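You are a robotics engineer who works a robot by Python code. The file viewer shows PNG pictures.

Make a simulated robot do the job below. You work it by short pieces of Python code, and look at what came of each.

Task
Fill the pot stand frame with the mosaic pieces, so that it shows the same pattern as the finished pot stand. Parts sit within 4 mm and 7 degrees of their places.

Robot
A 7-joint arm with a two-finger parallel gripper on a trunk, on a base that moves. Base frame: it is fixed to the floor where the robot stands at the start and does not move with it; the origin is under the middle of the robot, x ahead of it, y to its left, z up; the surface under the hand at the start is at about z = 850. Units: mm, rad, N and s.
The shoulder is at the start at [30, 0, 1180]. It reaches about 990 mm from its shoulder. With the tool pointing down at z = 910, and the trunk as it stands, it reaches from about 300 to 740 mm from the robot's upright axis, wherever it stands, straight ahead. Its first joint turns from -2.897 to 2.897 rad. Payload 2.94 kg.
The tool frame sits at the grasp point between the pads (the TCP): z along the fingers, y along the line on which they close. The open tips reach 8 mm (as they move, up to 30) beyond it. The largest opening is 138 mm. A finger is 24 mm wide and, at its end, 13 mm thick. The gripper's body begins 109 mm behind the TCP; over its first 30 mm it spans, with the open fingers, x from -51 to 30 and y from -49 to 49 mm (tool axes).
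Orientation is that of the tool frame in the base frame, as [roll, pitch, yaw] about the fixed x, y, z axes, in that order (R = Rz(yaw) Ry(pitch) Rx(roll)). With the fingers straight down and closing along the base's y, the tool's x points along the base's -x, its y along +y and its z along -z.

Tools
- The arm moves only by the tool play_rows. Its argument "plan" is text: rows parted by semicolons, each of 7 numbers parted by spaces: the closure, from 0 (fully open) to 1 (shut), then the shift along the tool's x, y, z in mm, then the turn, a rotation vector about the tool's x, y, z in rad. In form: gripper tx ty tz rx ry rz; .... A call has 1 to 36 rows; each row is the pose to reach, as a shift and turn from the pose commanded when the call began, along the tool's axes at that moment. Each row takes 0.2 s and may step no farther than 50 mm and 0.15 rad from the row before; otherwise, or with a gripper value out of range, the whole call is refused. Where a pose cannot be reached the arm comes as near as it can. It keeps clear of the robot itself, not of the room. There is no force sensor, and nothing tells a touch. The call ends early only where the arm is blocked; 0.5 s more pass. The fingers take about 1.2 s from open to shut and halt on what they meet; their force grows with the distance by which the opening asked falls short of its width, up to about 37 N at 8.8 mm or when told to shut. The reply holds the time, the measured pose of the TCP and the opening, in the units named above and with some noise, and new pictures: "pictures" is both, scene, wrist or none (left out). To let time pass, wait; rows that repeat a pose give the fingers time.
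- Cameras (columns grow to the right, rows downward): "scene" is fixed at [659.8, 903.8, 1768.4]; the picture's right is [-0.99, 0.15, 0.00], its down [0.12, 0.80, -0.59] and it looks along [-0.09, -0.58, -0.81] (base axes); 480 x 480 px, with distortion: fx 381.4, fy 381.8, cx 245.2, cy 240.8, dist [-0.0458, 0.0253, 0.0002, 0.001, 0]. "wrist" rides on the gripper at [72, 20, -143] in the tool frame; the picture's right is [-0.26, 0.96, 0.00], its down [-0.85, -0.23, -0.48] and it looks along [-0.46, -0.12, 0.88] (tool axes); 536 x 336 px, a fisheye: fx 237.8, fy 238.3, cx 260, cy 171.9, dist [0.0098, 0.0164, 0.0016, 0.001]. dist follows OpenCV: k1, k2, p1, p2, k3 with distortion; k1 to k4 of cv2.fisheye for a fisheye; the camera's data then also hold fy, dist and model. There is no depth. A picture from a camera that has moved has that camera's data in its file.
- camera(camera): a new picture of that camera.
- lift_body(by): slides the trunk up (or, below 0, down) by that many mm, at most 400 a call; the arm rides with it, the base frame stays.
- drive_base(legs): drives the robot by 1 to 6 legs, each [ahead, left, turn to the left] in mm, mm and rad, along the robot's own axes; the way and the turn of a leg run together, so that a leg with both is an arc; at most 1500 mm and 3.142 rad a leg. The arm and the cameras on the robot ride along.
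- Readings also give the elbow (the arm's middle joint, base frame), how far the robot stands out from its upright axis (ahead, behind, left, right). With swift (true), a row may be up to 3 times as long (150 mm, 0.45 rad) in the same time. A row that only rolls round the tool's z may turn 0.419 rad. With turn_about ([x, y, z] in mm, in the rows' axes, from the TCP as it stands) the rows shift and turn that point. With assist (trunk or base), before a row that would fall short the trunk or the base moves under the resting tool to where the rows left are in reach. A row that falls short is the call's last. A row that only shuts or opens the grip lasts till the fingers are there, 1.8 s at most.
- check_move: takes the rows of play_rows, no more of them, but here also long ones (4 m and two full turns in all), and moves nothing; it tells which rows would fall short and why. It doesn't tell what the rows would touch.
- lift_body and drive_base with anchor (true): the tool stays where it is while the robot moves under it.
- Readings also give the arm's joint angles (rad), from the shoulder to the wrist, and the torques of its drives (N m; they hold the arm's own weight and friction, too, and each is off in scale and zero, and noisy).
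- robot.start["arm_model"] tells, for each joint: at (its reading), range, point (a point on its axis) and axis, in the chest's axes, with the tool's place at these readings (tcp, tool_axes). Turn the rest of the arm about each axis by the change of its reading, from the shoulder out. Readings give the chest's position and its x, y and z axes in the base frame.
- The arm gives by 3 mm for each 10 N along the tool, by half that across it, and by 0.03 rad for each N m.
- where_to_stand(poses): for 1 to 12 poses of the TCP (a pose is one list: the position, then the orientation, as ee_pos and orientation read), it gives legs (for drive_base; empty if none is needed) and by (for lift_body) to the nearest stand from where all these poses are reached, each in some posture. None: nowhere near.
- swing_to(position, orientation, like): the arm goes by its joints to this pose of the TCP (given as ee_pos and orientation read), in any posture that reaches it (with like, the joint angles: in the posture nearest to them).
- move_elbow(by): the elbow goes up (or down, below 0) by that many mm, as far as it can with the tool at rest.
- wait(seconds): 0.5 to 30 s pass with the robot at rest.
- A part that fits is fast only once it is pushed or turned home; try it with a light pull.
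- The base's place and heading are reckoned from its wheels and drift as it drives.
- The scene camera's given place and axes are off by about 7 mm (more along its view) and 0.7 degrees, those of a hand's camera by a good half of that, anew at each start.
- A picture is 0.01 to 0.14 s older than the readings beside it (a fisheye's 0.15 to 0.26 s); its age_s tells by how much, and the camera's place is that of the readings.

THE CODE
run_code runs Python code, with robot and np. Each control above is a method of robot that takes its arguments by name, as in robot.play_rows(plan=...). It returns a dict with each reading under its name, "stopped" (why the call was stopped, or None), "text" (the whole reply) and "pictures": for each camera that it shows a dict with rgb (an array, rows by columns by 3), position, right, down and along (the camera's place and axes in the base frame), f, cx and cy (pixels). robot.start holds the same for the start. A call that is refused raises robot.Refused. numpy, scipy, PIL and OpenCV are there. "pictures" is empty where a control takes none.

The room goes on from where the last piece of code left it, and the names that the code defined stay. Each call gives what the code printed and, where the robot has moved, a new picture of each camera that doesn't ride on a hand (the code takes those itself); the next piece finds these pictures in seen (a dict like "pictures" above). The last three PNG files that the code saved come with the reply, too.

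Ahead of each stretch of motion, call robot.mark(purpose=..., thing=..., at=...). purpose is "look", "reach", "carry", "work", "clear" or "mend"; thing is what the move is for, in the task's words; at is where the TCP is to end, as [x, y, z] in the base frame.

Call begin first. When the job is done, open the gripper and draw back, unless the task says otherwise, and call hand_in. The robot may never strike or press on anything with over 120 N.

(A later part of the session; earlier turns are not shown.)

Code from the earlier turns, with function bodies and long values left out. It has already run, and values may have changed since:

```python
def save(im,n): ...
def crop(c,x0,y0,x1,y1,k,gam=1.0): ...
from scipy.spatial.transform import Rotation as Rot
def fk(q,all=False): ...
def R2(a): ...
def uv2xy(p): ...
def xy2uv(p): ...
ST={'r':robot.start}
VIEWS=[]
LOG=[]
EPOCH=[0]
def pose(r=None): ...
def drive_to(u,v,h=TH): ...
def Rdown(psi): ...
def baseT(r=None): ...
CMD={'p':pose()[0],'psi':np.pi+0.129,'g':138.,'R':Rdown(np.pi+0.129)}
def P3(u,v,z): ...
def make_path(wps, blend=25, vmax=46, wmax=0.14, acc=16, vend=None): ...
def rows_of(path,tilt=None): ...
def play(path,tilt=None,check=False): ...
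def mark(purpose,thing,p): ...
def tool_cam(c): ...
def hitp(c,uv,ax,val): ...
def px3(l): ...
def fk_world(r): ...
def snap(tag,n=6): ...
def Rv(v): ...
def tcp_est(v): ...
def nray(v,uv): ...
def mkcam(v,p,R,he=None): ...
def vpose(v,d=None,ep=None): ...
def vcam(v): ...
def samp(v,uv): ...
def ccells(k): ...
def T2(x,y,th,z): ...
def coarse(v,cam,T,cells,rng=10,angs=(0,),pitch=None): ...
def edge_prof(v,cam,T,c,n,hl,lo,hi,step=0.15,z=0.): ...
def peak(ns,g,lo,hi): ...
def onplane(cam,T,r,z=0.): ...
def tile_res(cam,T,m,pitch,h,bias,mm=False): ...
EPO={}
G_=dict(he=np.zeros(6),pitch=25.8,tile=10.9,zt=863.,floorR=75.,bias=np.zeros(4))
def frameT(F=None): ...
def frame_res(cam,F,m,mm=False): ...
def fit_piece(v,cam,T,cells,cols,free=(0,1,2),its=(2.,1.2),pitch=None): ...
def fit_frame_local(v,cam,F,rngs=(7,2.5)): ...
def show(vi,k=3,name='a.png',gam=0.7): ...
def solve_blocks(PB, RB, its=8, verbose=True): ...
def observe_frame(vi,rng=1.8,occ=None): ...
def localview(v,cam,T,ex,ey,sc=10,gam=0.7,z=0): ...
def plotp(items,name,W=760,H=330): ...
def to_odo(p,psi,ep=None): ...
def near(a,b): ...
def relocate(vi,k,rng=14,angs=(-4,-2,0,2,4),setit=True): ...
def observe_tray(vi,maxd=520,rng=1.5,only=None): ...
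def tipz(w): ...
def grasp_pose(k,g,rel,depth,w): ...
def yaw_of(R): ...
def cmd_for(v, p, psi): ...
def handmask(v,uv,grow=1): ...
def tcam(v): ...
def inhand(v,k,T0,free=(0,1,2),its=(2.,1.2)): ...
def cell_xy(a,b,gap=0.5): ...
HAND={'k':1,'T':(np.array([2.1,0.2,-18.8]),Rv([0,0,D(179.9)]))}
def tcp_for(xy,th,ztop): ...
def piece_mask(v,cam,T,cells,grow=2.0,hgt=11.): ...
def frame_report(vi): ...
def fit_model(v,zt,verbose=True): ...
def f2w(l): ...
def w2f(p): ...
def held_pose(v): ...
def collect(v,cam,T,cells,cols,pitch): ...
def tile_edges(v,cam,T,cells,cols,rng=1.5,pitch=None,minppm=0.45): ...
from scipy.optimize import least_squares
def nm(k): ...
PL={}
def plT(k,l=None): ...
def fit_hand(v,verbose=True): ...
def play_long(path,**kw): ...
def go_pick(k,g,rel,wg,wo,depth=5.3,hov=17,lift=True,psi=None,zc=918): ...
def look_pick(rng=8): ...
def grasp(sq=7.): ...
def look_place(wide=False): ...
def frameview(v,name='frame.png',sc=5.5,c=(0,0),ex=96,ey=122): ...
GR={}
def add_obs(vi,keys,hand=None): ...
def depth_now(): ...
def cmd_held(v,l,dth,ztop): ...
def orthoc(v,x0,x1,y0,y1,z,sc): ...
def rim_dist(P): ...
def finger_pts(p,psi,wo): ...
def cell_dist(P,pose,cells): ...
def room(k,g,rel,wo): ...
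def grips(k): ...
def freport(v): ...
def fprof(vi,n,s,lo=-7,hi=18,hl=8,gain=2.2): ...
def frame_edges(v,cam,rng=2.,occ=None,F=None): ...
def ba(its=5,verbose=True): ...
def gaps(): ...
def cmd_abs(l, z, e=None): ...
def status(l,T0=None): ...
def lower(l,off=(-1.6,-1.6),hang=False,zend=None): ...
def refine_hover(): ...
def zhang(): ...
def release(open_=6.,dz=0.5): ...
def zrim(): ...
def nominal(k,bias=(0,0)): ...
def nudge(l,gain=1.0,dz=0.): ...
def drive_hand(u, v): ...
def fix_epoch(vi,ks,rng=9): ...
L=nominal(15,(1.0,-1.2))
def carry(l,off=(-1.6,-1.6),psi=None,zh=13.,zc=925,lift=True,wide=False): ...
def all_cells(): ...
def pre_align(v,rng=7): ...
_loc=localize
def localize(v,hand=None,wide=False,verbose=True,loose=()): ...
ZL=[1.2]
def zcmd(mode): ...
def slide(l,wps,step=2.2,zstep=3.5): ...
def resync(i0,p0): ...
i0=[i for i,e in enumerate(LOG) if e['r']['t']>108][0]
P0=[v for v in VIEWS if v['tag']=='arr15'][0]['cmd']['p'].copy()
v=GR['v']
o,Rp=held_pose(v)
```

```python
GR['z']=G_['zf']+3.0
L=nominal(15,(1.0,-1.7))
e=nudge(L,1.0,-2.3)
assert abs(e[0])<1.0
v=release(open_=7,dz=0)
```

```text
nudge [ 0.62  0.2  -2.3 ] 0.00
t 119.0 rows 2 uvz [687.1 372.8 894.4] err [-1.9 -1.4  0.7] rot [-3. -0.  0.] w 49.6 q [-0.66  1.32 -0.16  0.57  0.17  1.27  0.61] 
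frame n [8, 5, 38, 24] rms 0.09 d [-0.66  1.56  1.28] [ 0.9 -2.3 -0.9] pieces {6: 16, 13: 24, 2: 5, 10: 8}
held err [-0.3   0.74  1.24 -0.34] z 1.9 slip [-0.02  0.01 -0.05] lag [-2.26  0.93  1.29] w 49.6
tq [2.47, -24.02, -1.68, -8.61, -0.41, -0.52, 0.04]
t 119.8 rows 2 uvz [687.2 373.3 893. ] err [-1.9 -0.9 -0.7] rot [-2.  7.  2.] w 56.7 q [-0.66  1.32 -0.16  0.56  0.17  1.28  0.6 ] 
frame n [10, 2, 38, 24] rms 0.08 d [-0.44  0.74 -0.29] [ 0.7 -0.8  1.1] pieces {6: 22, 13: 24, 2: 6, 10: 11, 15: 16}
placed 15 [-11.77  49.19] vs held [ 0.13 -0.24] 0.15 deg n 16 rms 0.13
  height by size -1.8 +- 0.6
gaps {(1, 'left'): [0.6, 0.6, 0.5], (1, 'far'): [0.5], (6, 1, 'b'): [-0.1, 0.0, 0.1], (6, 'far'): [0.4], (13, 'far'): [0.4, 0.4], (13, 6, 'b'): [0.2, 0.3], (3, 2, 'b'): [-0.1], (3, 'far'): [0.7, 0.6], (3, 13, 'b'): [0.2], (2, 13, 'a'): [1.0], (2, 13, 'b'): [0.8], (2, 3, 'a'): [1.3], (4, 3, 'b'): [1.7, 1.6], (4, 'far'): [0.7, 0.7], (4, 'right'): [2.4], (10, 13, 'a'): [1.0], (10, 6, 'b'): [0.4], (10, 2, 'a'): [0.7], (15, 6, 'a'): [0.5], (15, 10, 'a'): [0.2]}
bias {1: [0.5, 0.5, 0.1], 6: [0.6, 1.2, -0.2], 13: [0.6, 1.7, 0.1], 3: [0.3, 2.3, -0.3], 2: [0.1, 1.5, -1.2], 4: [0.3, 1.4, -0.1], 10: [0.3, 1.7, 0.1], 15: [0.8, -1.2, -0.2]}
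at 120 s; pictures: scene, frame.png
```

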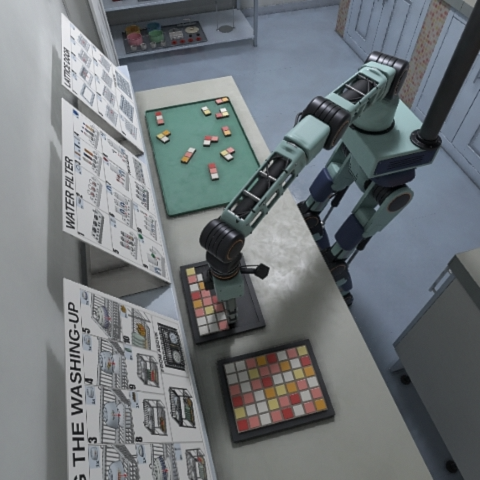

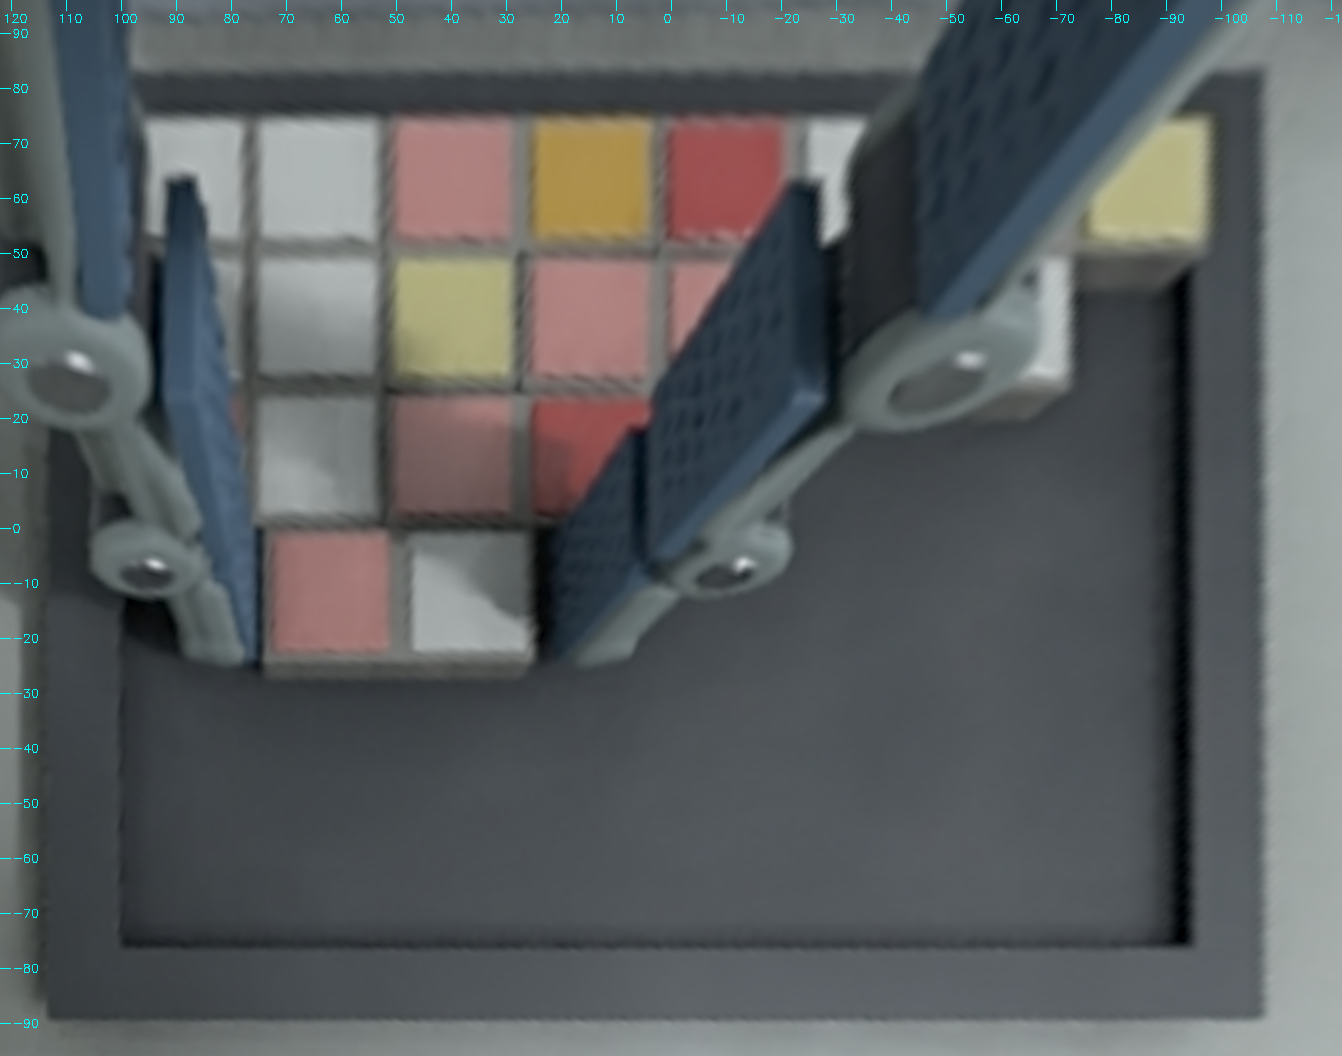

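```python
f=go_pick(14,(8.38+0.6,4.19),0,49.6,58,depth=3.8)
save(crop(GR['v'],0,0,536,336,3,0.8),'a.png')
```

```text
t 124.9 rows 23 uvz [ 477.9 -438.5  903.9] err [ 0.6 -1.3 -0.6] rot [-0. -3.  3.] w 58.3 q [ 0.74  0.8  -0.15  1.6   0.16  0.75 -0.98] 
piece 14 score 59 n 24 rms 0.07 shift [ 0.  -1.8  0.1]
at 125 s; pictures: scene, pick.png, a.png
```

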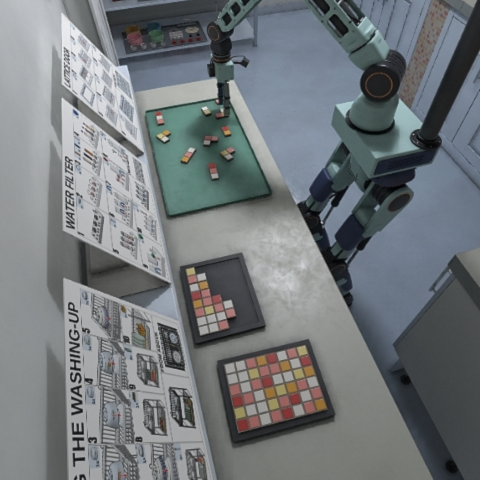

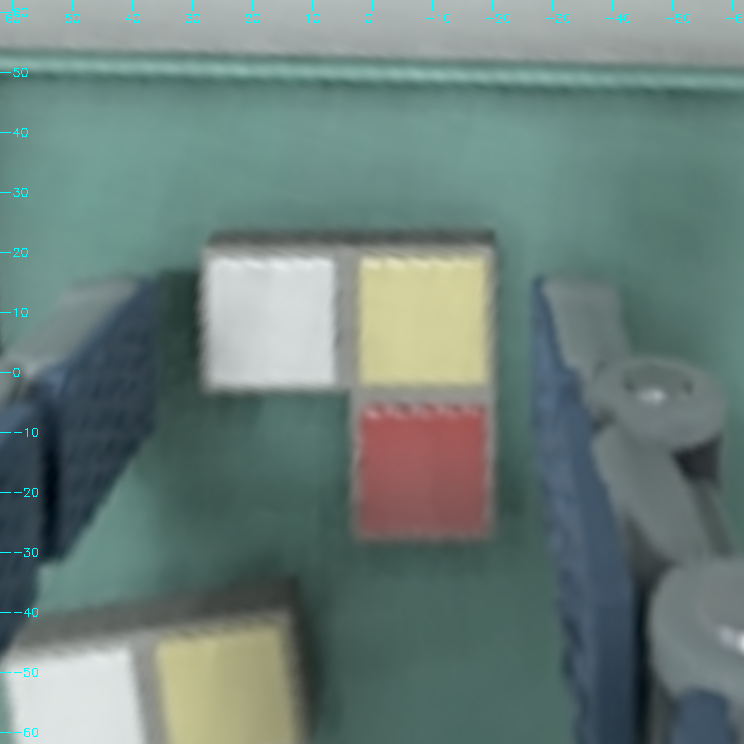

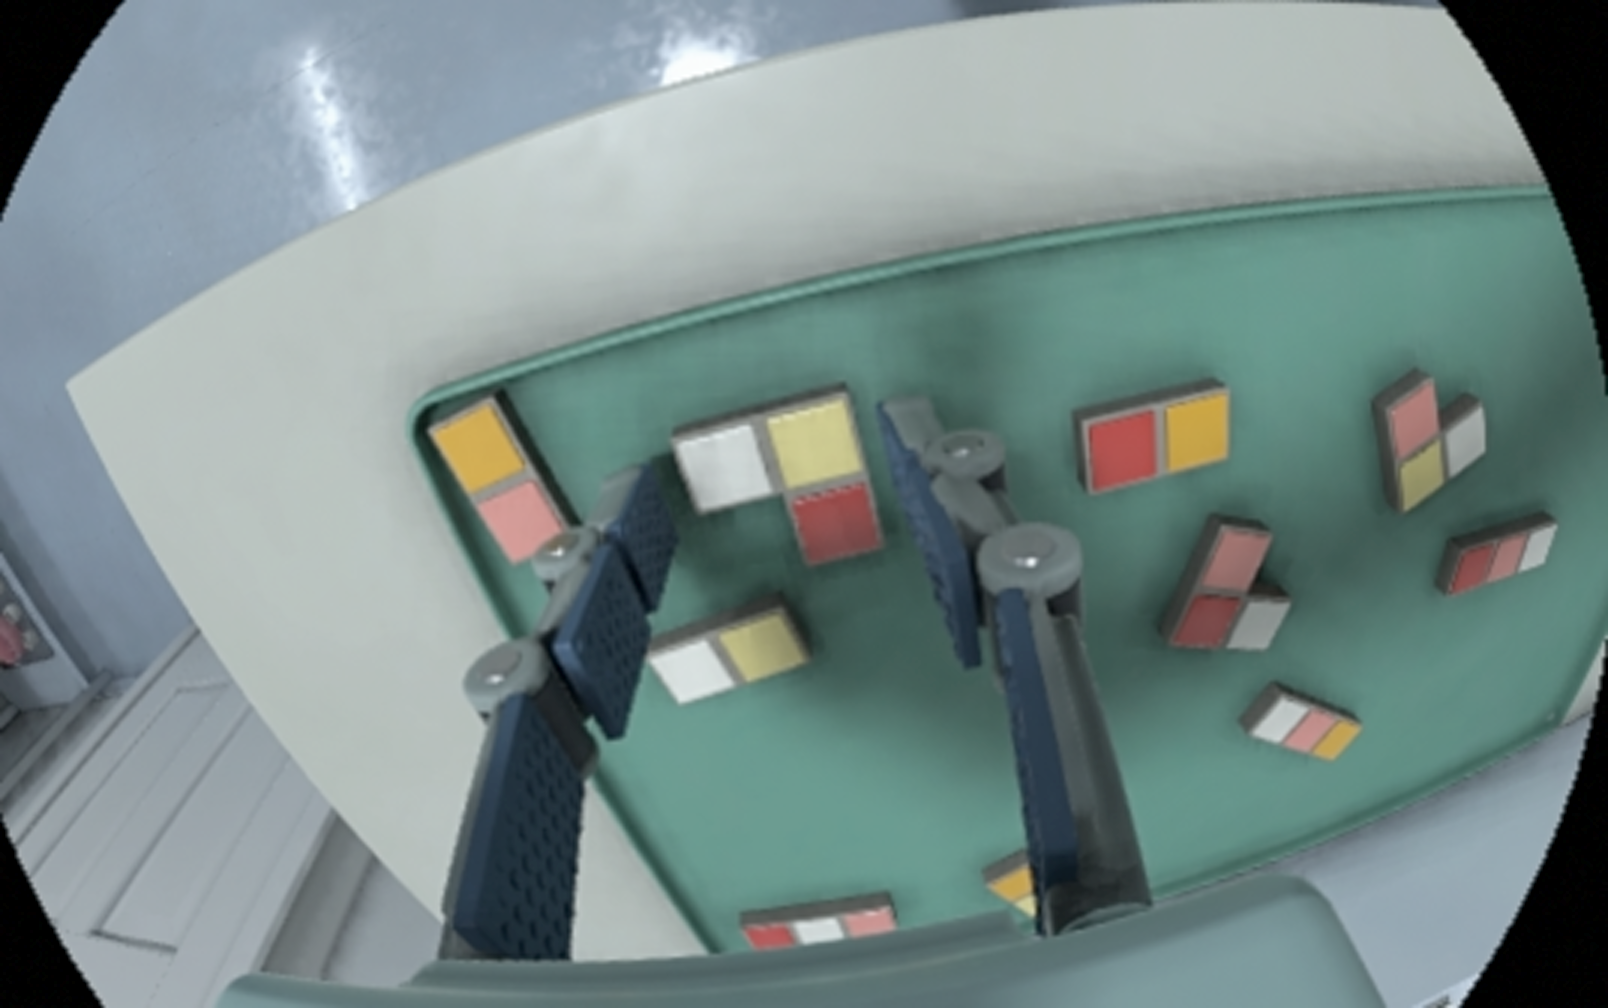

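```python
refine_hover(); print(EPO[2])
grasp()
HOFF=np.array([-2.0,0.6])
def carry(l,off=(-1.6,-1.6),psi=None,zh=13.5,zc=925,lift=True):
    k=HAND['k']; p,ps=tcp_for(f2w(np.array(l[:2])+off),G_['F'][2]+l[2],G_['zf']+zh)
    if psi is not None: ps=near(ps,psi)
    pc,psc=to_odo(p,ps); pc[:2]-=HOFF; dv=pc[:2]-CMD['p'][:2]; dv=dv/np.linalg.norm(dv); g=CMD['g']
    wps=([(np.r_[CMD['p'][:2],zc],CMD['psi'],g)] if lift else [])+[(np.r_[pc[:2]-dv*20,zc],psc,g),(pc,psc,g)]
    path=make_path(wps,blend=[20,25][-len(wps)+1:],vend=10)
    t=play(path[:36],check=True)
    if 'every row' not in t: print(t); raise RuntimeError('reach')
    mark('carry',nm(k),pc-[0,0,zh]); play_long(path)
    v=look_place(); lag=to_odo(vpose(v)[0],0)[0]-CMD['p']; HOFF[:]=0.5*HOFF+0.5*lag[:2]
    print('bias now',(w2f(held_pose(v)[0])-nominal(k)[:2]).round(2),'lag',lag.round(2),'tq',ST['r']['joint torques']); frameview(v); return v
L=nominal(14,(1.0,0.2)); print(L)
v=carry(L,off=(-2.3,-0.8)); gaps()
```

```text
hover lag [ 0.43  0.25 -0.35] zt 867.83 zf 872.18 [11, 14, 17, 18]
[ 0.03077894  1.5778781  -0.000153  ]
corr [ -0.   -1.3 -16.6] 0.1 deg
t 126.8 rows 6 uvz [ 476.5 -438.1  887.2] err [-0.9  0.2 -0.7] rot [-1. -3.  2.] w 49.7 q [ 0.74  0.83 -0.14  1.6   0.16  0.72 -0.98] 
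in hand [ -9.97  -3.92 -19.29] dy 0.07 dz 0.37 dyaw 0.05 n 18 rms 0.16
depth 4.2 w 49.7
[-28.4         80.           3.14159265]
t 131.9 rows 23 uvz [658.  399.4 903. ] err [-1.8 -1.  -2. ] rot [-2. -2.  1.] w 49.7 q [-0.73  1.25 -0.18  0.68  0.18  1.22  0.64] 
in hand [ -9.79  -3.79 -19.35] dy 0.20 dz 0.31 dyaw 0.24 n 18 rms 0.22
frame n [9, 3, 38, 24] rms 0.16 d [-1.17  0.7   0.88] [-0.2 -0.9  1.8] pieces {1: 16, 6: 22, 13: 24, 10: 5}
  p6 moved [-0.31 -0.05] 0.16 deg n 22 rms 0.12
held at [-31.72  78.32] z 13.2 yaw 0.39 w 49.7
bias now [-2.32 -1.48] lag [-2.81 -0.23 -0.23] tq [1.12, -25.05, -1.12, -7.87, 0.22, 0.21, -0.18]
gaps {(1, 'left'): [0.6, 0.6, 0.6], (1, 'far'): [0.6], (6, 1, 'b'): [-0.0, 0.0, 0.1], (6, 'far'): [0.7], (13, 'far'): [0.4, 0.3], (13, 6, 'b'): [0.3, 0.3], (3, 2, 'b'): [-0.1], (3, 'far'): [0.7, 0.6], (3, 13, 'b'): [0.1], (2, 13, 'a'): [1.0], (2, 13, 'b'): [0.8], (2, 3, 'a'): [1.3], (4, 3, 'b'): [1.7, 1.6], (4, 'far'): [0.7, 0.7], (4, 'right'): [2.4], (10, 13, 'a'): [1.0], (10, 6, 'b'): [0.3], (10, 2, 'a'): [0.6], (15, 6, 'a'): [0.2], (15, 10, 'a'): [0.3]}
bias {1: [0.4, 0.5, 0.1], 6: [0.3, 1.2, -0.0], 13: [0.6, 1.6, -0.0], 3: [0.3, 2.3, -0.3], 2: [0.1, 1.5, -1.2], 4: [0.3, 1.4, -0.1], 10: [0.4, 1.7, 0.1], 15: [0.8, -1.2, -0.2]}
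at 132 s; pictures: scene, grip.png, frame.png
```

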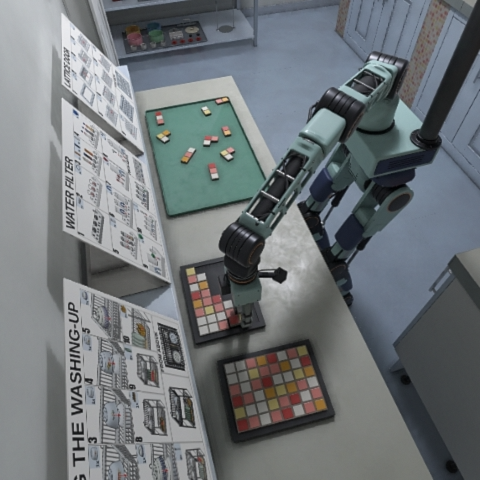

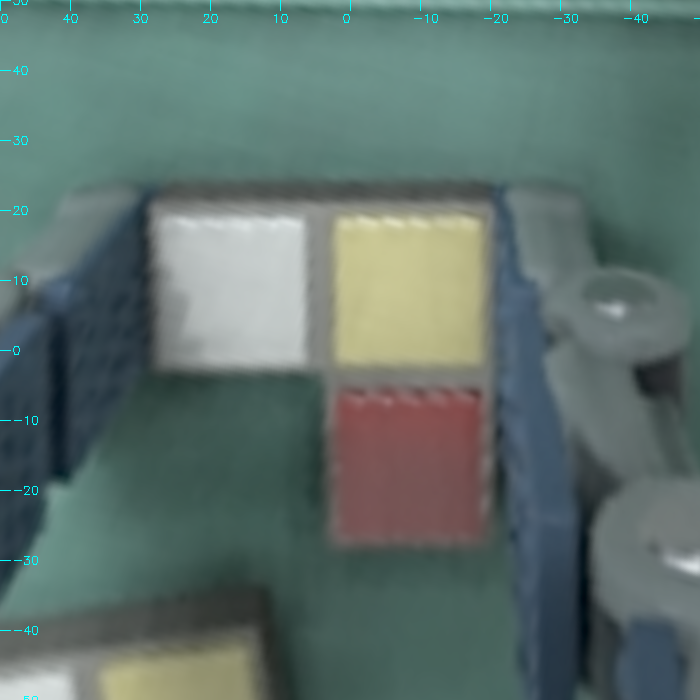

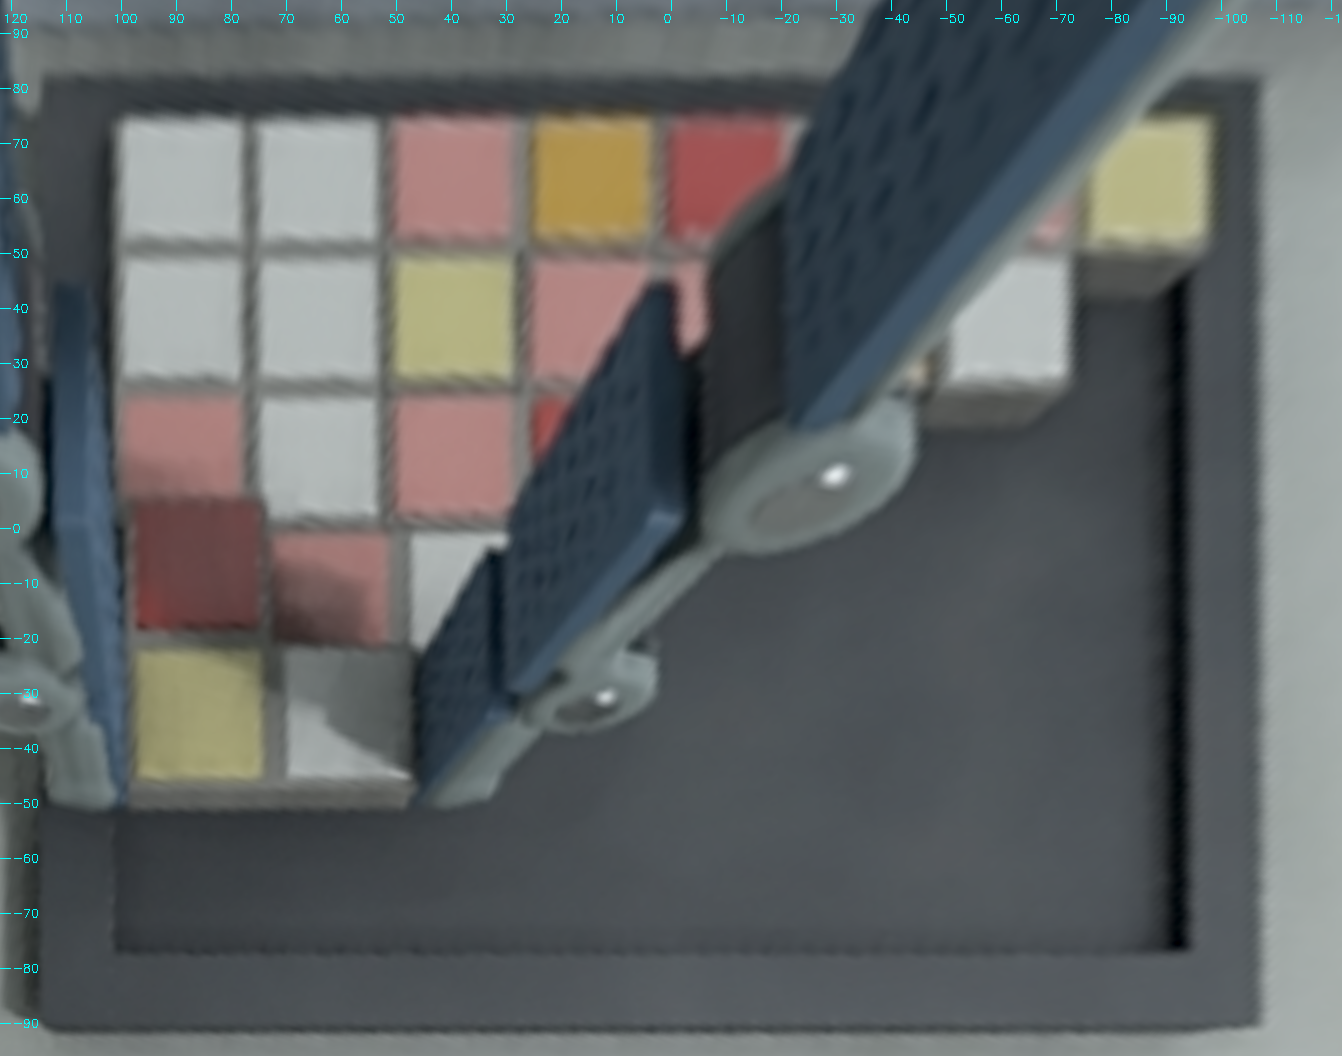

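```python
ZL[0]=-0.3
print(zcmd('rim')+HAND['T'][0][2]-G_['zf'])
e=slide(L,[(-3.0,-0.7,12.5),(-2.6,-0.6,'rim'),(0,0,'rim')]); gaps(); frameview(GR['v'],c=(-10,50),ex=70,ey=70,sc=8)
```

```text
1.3509320858474894
t 133.5 rows 7 uvz [661.7 400.4 891.8] err [-1.3 -1.7 -1.1] rot [-1.  4.  2.] w 49.7 q [-0.72  1.29 -0.18  0.63  0.18  1.24  0.65] 
frame n [9, 5, 38, 24] rms 0.22 d [-2.24  0.76  0.53] [ 1.2 -1.9  1.3] pieces {1: 16, 6: 24, 13: 23, 10: 5, 15: 5}
held err [-0.19 -0.24  0.34  0.07] z 1.4 slip [-0.13 -0.05 -0.01] lag [-3.02 -0.59  0.04] w 49.7
tq [1.65, -23.55, -1.61, -7.51, -0.22, -0.55, -0.02]
gaps {(1, 'left'): [0.7, 0.7, 0.6], (1, 'far'): [0.7], (6, 1, 'b'): [-0.1, -0.0, 0.0], (6, 'far'): [0.8], (13, 'far'): [0.5, 0.5], (13, 6, 'b'): [0.3, 0.2], (3, 2, 'b'): [-0.1], (3, 'far'): [0.7, 0.6], (3, 13, 'b'): [0.1], (2, 13, 'a'): [0.8], (2, 13, 'b'): [0.8], (2, 3, 'a'): [1.3], (4, 3, 'b'): [1.7, 1.6], (4, 'far'): [0.7, 0.7], (4, 'right'): [2.4], (10, 13, 'a'): [0.9], (10, 6, 'b'): [0.2], (10, 2, 'a'): [0.6], (15, 6, 'a'): [0.1], (15, 10, 'a'): [0.3]}
bias {1: [0.3, 0.4, 0.2], 6: [0.2, 1.1, 0.1], 13: [0.5, 1.6, -0.1], 3: [0.3, 2.3, -0.3], 2: [0.1, 1.5, -1.2], 4: [0.3, 1.4, -0.1], 10: [0.4, 1.6, 0.1], 15: [0.8, -1.2, -0.2]}
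at 133 s; pictures: scene, frame.png
```

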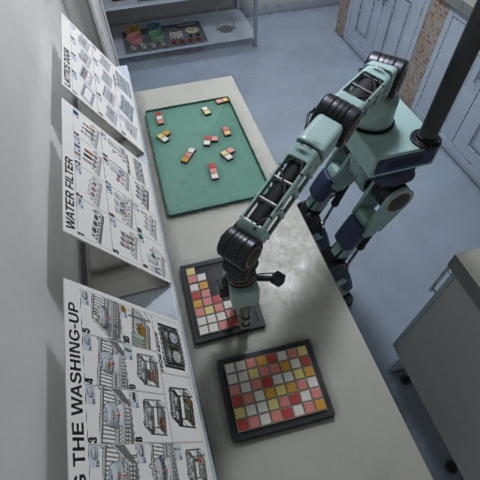

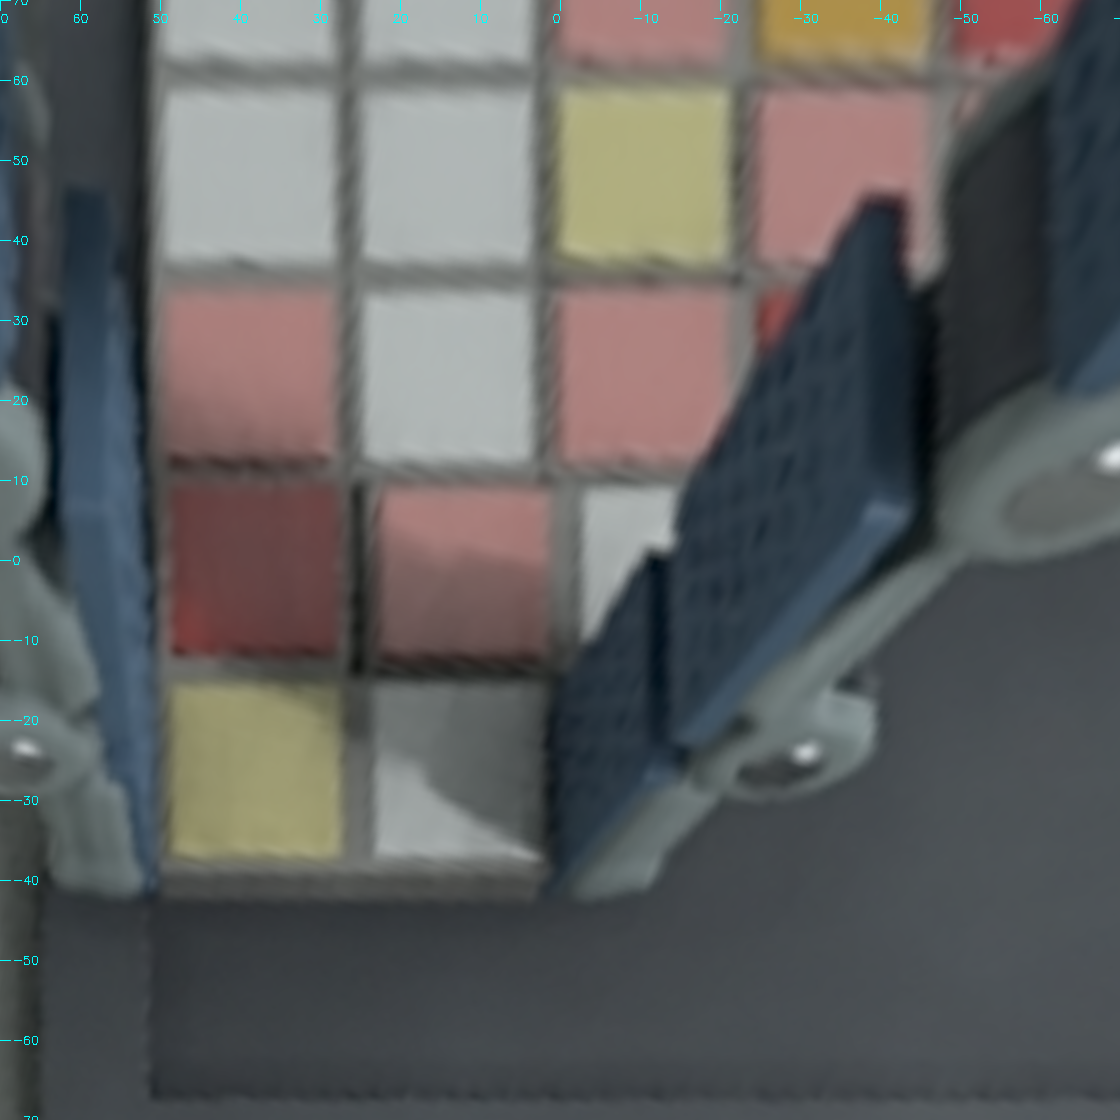

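```python
v=release(open_=7,dz=0.2)
print(room(12,(-4.19,4.4),-np.pi/2,58))
f=go_pick(12,(-4.19,4.4),-np.pi/2,49.6,58,depth=3.6)
```

```text
t 134.2 rows 2 uvz [663.  400.9 891.8] err [-0.1 -1.  -1.3] rot [ 2. -1.  2.] w 56.6 q [-0.72  1.29 -0.18  0.63  0.18  1.23  0.65] 
frame n [10, 5, 38, 24] rms 0.14 d [-1.32  0.65 -0.13] [ 0.2 -0.2  2.6] pieces {1: 24, 6: 24, 13: 24, 10: 6, 15: 10, 14: 24}
  p14 moved [0.27 0.42] 0.12 deg n 24 rms 0.20
placed 14 [-28.32  80.17] vs held [0.27 0.42] 0.12 deg n 24 rms 0.20
  height by size -0.7 +- 0.6
gaps {(1, 'left'): [0.5, 0.5, 0.5], (1, 'far'): [0.6], (6, 1, 'b'): [0.1, 0.1, 0.1], (6, 'far'): [0.6], (13, 'far'): [0.6, 0.5], (13, 6, 'b'): [0.3, 0.2], (3, 2, 'b'): [-0.1], (3, 'far'): [0.7, 0.6], (3, 13, 'b'): [0.1], (2, 13, 'a'): [0.8], (2, 13, 'b'): [0.8], (2, 3, 'a'): [1.3], (4, 3, 'b'): [1.7, 1.6], (4, 'far'): [0.7, 0.7], (4, 'right'): [2.4], (10, 13, 'a'): [0.9], (10, 6, 'b'): [0.3], (10, 2, 'a'): [0.7], (15, 6, 'a'): [0.3], (15, 14, 'b'): [2.3], (15, 10, 'a'): [0.3], (14, 1, 'a'): [0.1], (14, 'left'): [0.7, 0.7], (14, 15, 'a'): [0.5]}
bias {1: [0.4, 0.5, 0.0], 6: [0.4, 1.1, 0.0], 13: [0.5, 1.6, -0.2], 3: [0.3, 2.3, -0.3], 2: [0.1, 1.5, -1.2], 4: [0.3, 1.4, -0.1], 10: [0.4, 1.6, 0.1], 15: [0.8, -1.1, -0.2], 14: [1.1, 0.4, 0.2]}
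rim 16.4 other 39.5(16) self 4.1
t 138.9 rows 21 uvz [ 728.6 -360.7  903.5] err [-0.8 -0.2 -1.3] rot [-1. -1. -1.] w 58.0 q [ 0.48  1.27 -0.05  0.63  0.05  1.25 -0.99] 
piece 12 score 60 n 24 rms 0.19 shift [0.3 0.5 0.1]
at 139 s; pictures: scene, frame.png, pick.png
```

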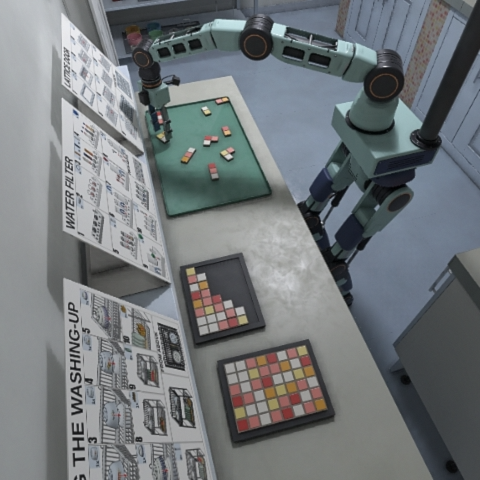

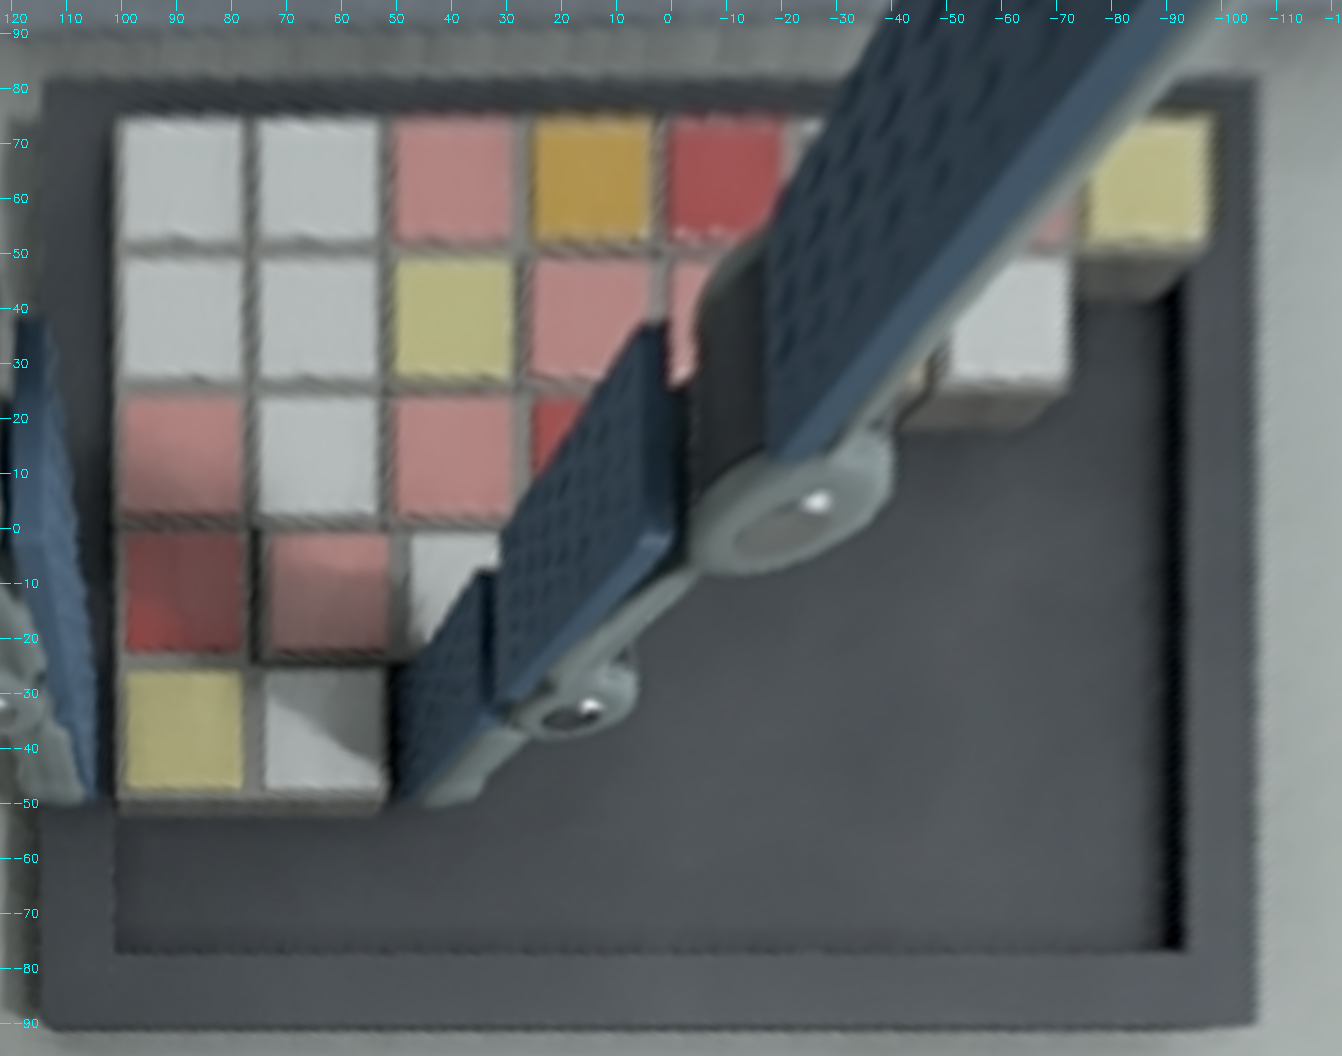

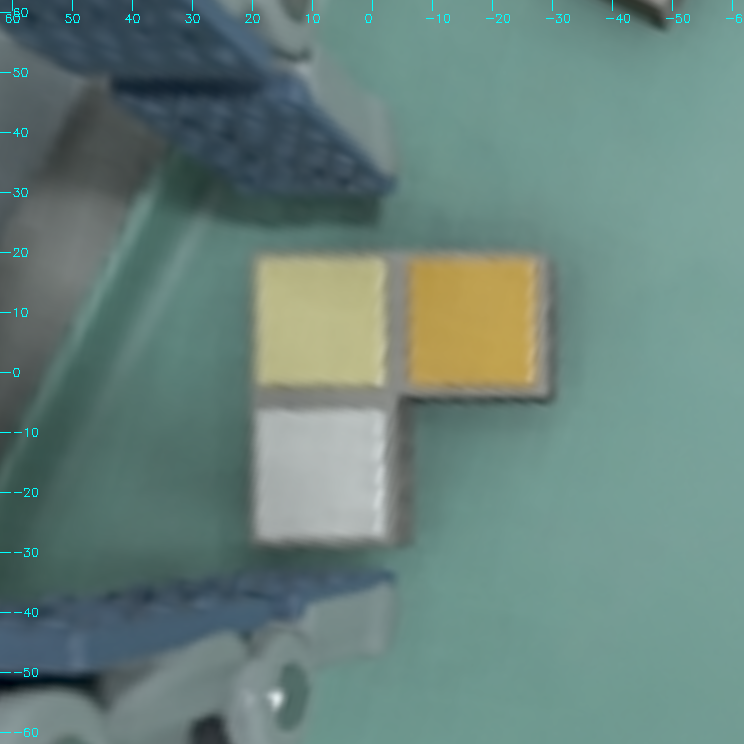

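```python
refine_hover()
grasp()
L=nominal(12,(1.2,1.5)); print(L)
v=carry(L,off=(-2.4,-3.4))
```

```text
hover lag [-0.54 -1.07 -0.79] zt 867.81 zf 872.17 [7, 12, 16]
corr [  0.6   1.2 -16.2] 0.1 deg
t 140.7 rows 6 uvz [ 730.  -360.4  887.5] err [ 0.  -0.9 -1. ] rot [-3. -2. -3.] w 49.4 q [ 0.47  1.29 -0.05  0.62  0.05  1.23 -0.99] 
in hand [  4.93   4.34 -20.3 ] dy -0.05 dz 0.09 dyaw -0.06 n 19 rms 0.19
depth 3.3 w 49.4
[-3.         -2.7         3.14159265]
t 145.1 rows 20 uvz [696.  313.6 905.3] err [-1.5  0.2 -0.7] rot [ 2. -4.  1.] w 49.4 q [-0.72  1.19 -0.47  0.86  0.47  1.16  1.94] 
in hand [  4.46   4.46 -20.57] dy 0.07 dz -0.18 dyaw -0.53 n 19 rms 0.24
frame n [16, 4, 23, 15] rms 0.21 d [-0.06 -0.18  1.77] [-4.3  0.5  2.6] pieces {1: 16, 6: 24, 13: 24, 3: 9, 2: 8, 10: 13, 15: 16, 14: 24}
  p2 moved [-0.1   0.39] 0.06 deg n 8 rms 0.57
  p14 moved [-0.08 -0.35] -0.04 deg n 24 rms 0.20
held at [-4.06 -6.93] z 14.5 yaw -0.22 w 49.4
bias now [ 0.14 -2.73] lag [-0.97  0.02  1.28] tq [0.54, -24.3, -2.6, -6.98, 0.23, 0.19, -0.13]
at 145 s; pictures: scene, grip.png, frame.png
```

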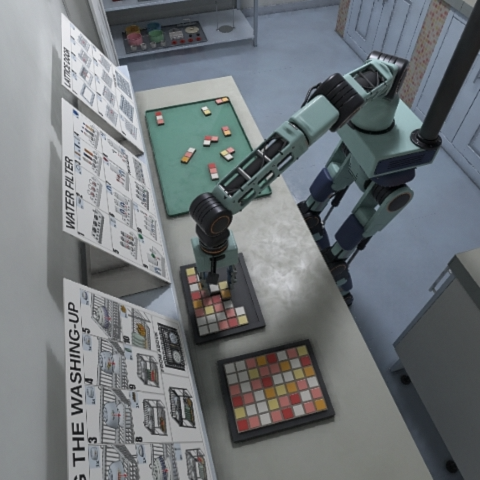

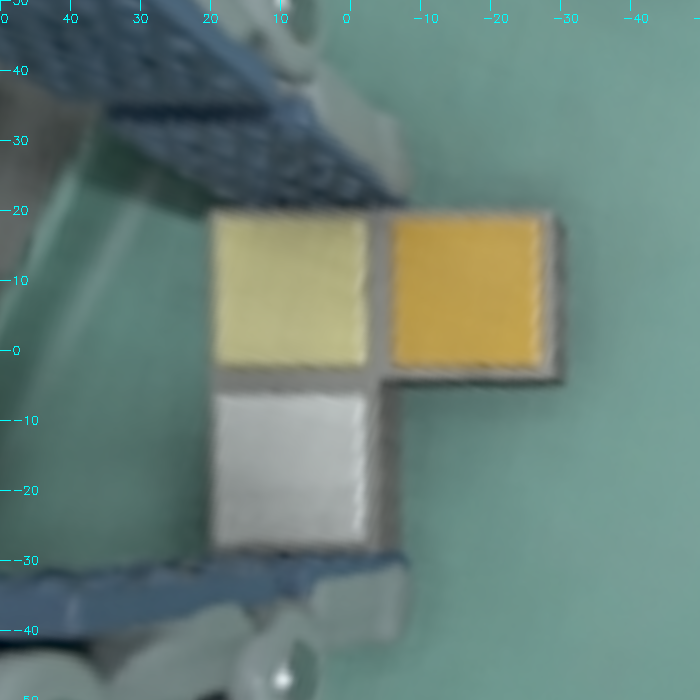

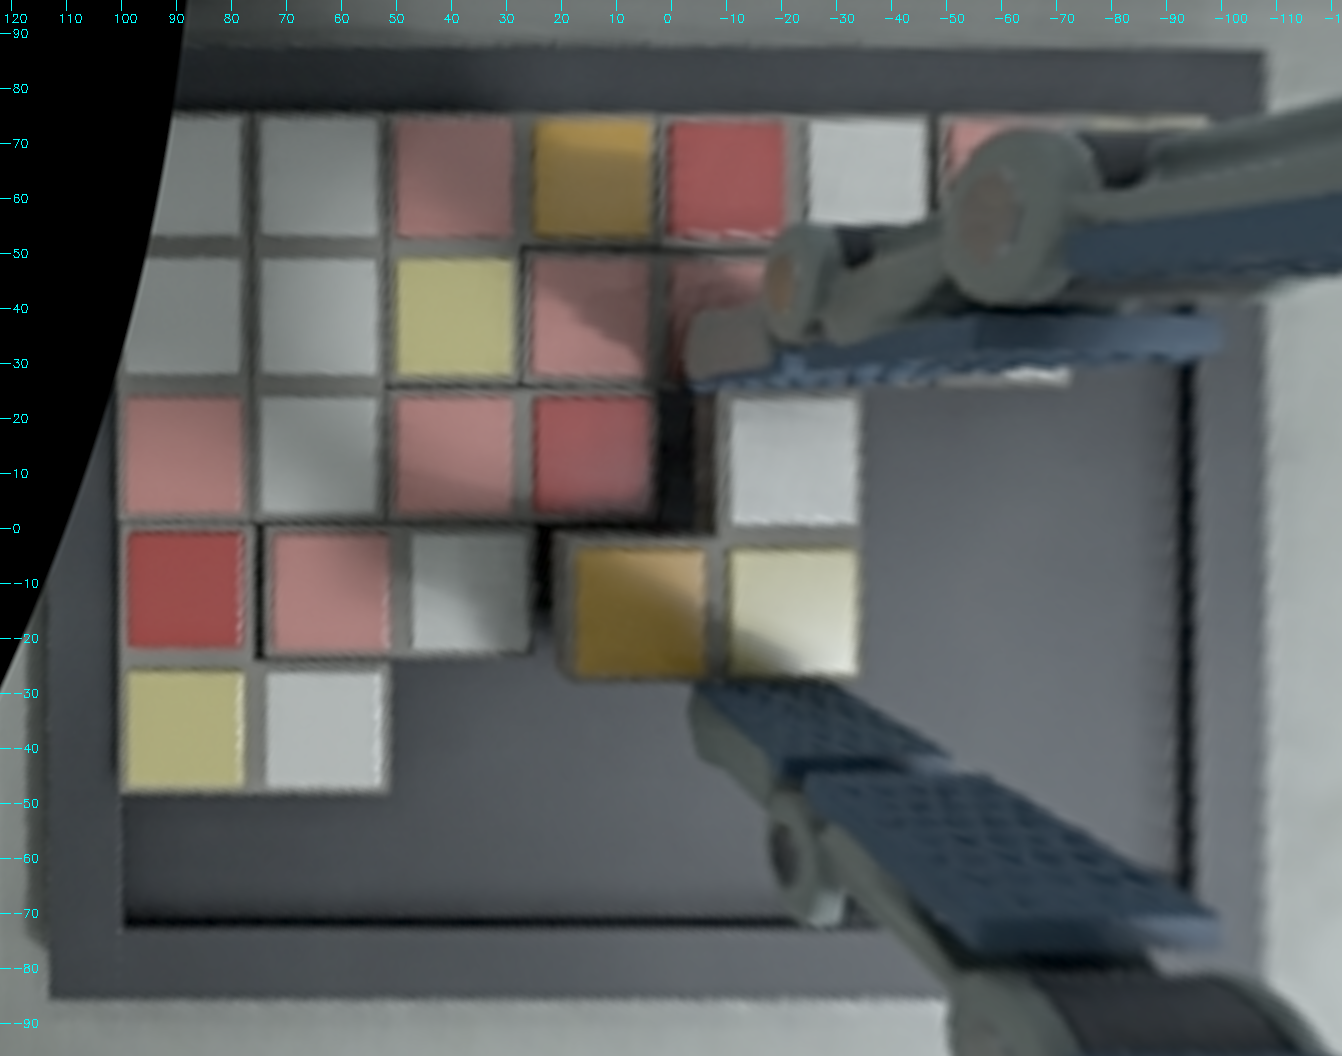

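```python
ZL[0]=-0.5
e=slide(L,[(-2.6,-3.9,13.0),(-2.6,-3.9,'hang'),(-1.2,-0.3,'hang'),(0,0,'hang')])
PL[15][1]=nominal(15)[1]+max(-1.1,1.5+e[1]-0.72); localize(GR['v'],HAND,loose=(15,2,10)); gaps(); frameview(GR['v'],c=(10,20),ex=70,ey=85,sc=8)
```

```text
t 146.7 rows 6 uvz [697.9 316.6 899.3] err [-0.6 -0.9 -0.3] rot [-1. -2. -0.] w 49.4 q [-0.72  1.22 -0.46  0.82  0.47  1.18  1.95] 
frame n [17, 5, 23, 16] rms 0.12 d [-0.75  0.57  0.22] [-0.   0.2 -0. ] pieces {1: 17, 6: 24, 13: 24, 3: 7, 2: 6, 10: 12, 15: 6, 14: 24}
  p14 moved [0.06 0.33] 0.18 deg n 24 rms 0.28
held err [-0.26  0.33  0.41 -0.17] z 6.8 slip [-0.01  0.02  0.02] lag [-1.24  0.32 -0.09] w 49.4
tq [-0.24, -24.64, -2.55, -7.79, 0.59, -0.34, -0.06]
frame n [17, 5, 23, 16] rms 0.12 d [-0.75  0.58  0.23] [-0.   0.2 -0.1] pieces {1: 17, 6: 24, 13: 24, 3: 7, 2: 6, 10: 12, 15: 14, 14: 24}
  p15 moved [0.23 0.06] 1.52 deg n 14 rms 0.13
gaps {(1, 'left'): [0.6, 0.5, 0.4], (1, 'far'): [0.4], (6, 1, 'b'): [0.3, 0.3, 0.4], (6, 'far'): [0.4], (13, 'far'): [0.3, 0.4], (13, 6, 'b'): [0.2, 0.3], (3, 2, 'b'): [0.1], (3, 'far'): [0.7, 0.5], (3, 13, 'b'): [0.3], (2, 13, 'a'): [1.2], (2, 13, 'b'): [0.6], (2, 3, 'a'): [1.4], (4, 3, 'b'): [1.5, 1.4], (4, 'far'): [0.7, 0.7], (4, 'right'): [2.4], (10, 13, 'a'): [1.0], (10, 6, 'b'): [0.3], (10, 2, 'a'): [0.7], (15, 6, 'a'): [0.7], (15, 14, 'b'): [0.1], (15, 10, 'a'): [-0.3], (14, 1, 'a'): [0.4], (14, 'left'): [0.6, 0.8], (14, 15, 'a'): [0.2]}
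bias {1: [0.6, 0.6, 0.2], 6: [0.6, 1.0, 0.0], 13: [0.6, 1.5, 0.3], 3: [0.3, 2.0, -0.4], 2: [-0.0, 1.5, -0.9], 4: [0.3, 1.4, -0.1], 10: [0.3, 1.4, -0.2], 15: [1.0, 1.2, 1.4], 14: [1.1, 0.4, 0.4]}
at 147 s; pictures: scene, frame.png
```

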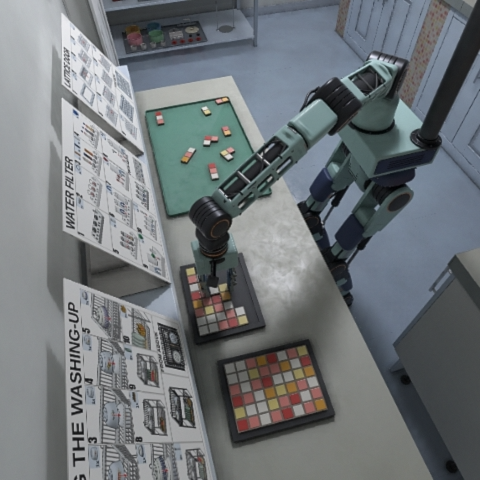

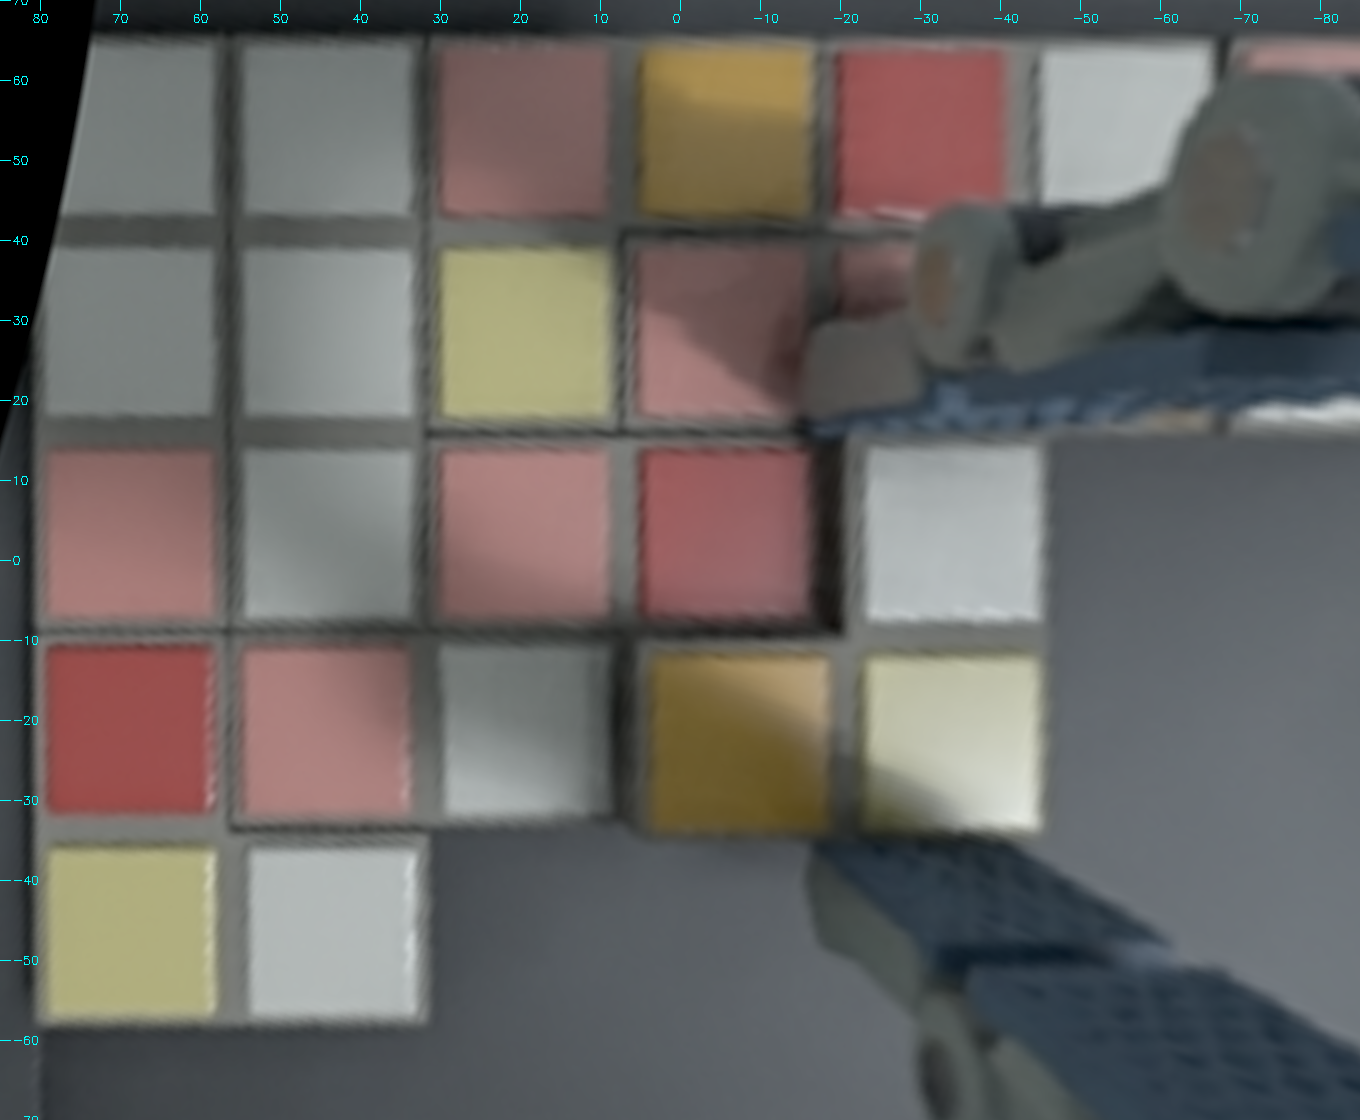

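```python
v=release(open_=12,dz=0.2)
```

```text
t 147.4 rows 2 uvz [698.5 317.4 900.5] err [-0.1 -0.   0.7] rot [-1. -2. -0.] w 62.1 q [-0.72  1.22 -0.46  0.82  0.47  1.18  1.95] 
frame n [10, 5, 20, 20] rms 0.13 d [-0.57  1.31 -0.57] [-1.3 -0.1  0.3] pieces {1: 18, 6: 24, 13: 24, 3: 6, 2: 7, 10: 16, 15: 16, 14: 24, 12: 24}
  p12 moved [ 0.35 -0.26] 0.23 deg n 24 rms 0.31
placed 12 [-2.91 -2.63] vs held [ 0.35 -0.26] 0.23 deg n 24 rms 0.31
  height by size -2.2 +- 0.7
gaps {(1, 'left'): [0.5, 0.5, 0.4], (1, 'far'): [0.4], (6, 1, 'b'): [0.4, 0.4, 0.5], (6, 'far'): [0.4], (13, 'far'): [0.3, 0.5], (13, 6, 'b'): [0.1, 0.3], (3, 2, 'b'): [0.2], (3, 'far'): [0.7, 0.5], (3, 13, 'b'): [0.5], (2, 13, 'a'): [1.2], (2, 13, 'b'): [0.6], (2, 3, 'a'): [1.4], (4, 3, 'b'): [1.4, 1.2], (4, 'far'): [0.7, 0.7], (4, 'right'): [2.4], (10, 13, 'a'): [1.0], (10, 6, 'b'): [0.2], (10, 2, 'a'): [0.8], (15, 6, 'a'): [0.7], (15, 14, 'b'): [0.1], (15, 10, 'a'): [-0.2], (14, 1, 'a'): [0.5], (14, 'left'): [0.5, 0.7], (14, 15, 'a'): [0.1], (12, 2, 'a'): [-0.7], (12, 10, 'b'): [0.6], (12, 10, 'a'): [-0.3], (12, 15, 'b'): [0.4]}
bias {1: [0.7, 0.6, 0.1], 6: [0.6, 0.9, 0.0], 13: [0.6, 1.5, 0.4], 3: [0.4, 1.9, -0.5], 2: [0.1, 1.5, -0.9], 4: [0.3, 1.4, -0.1], 10: [0.3, 1.4, -0.2], 15: [0.9, 1.2, 1.4], 14: [1.0, 0.4, 0.5], 12: [1.3, 1.6, 0.1]}
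at 147 s; pictures: scene, frame.png
```

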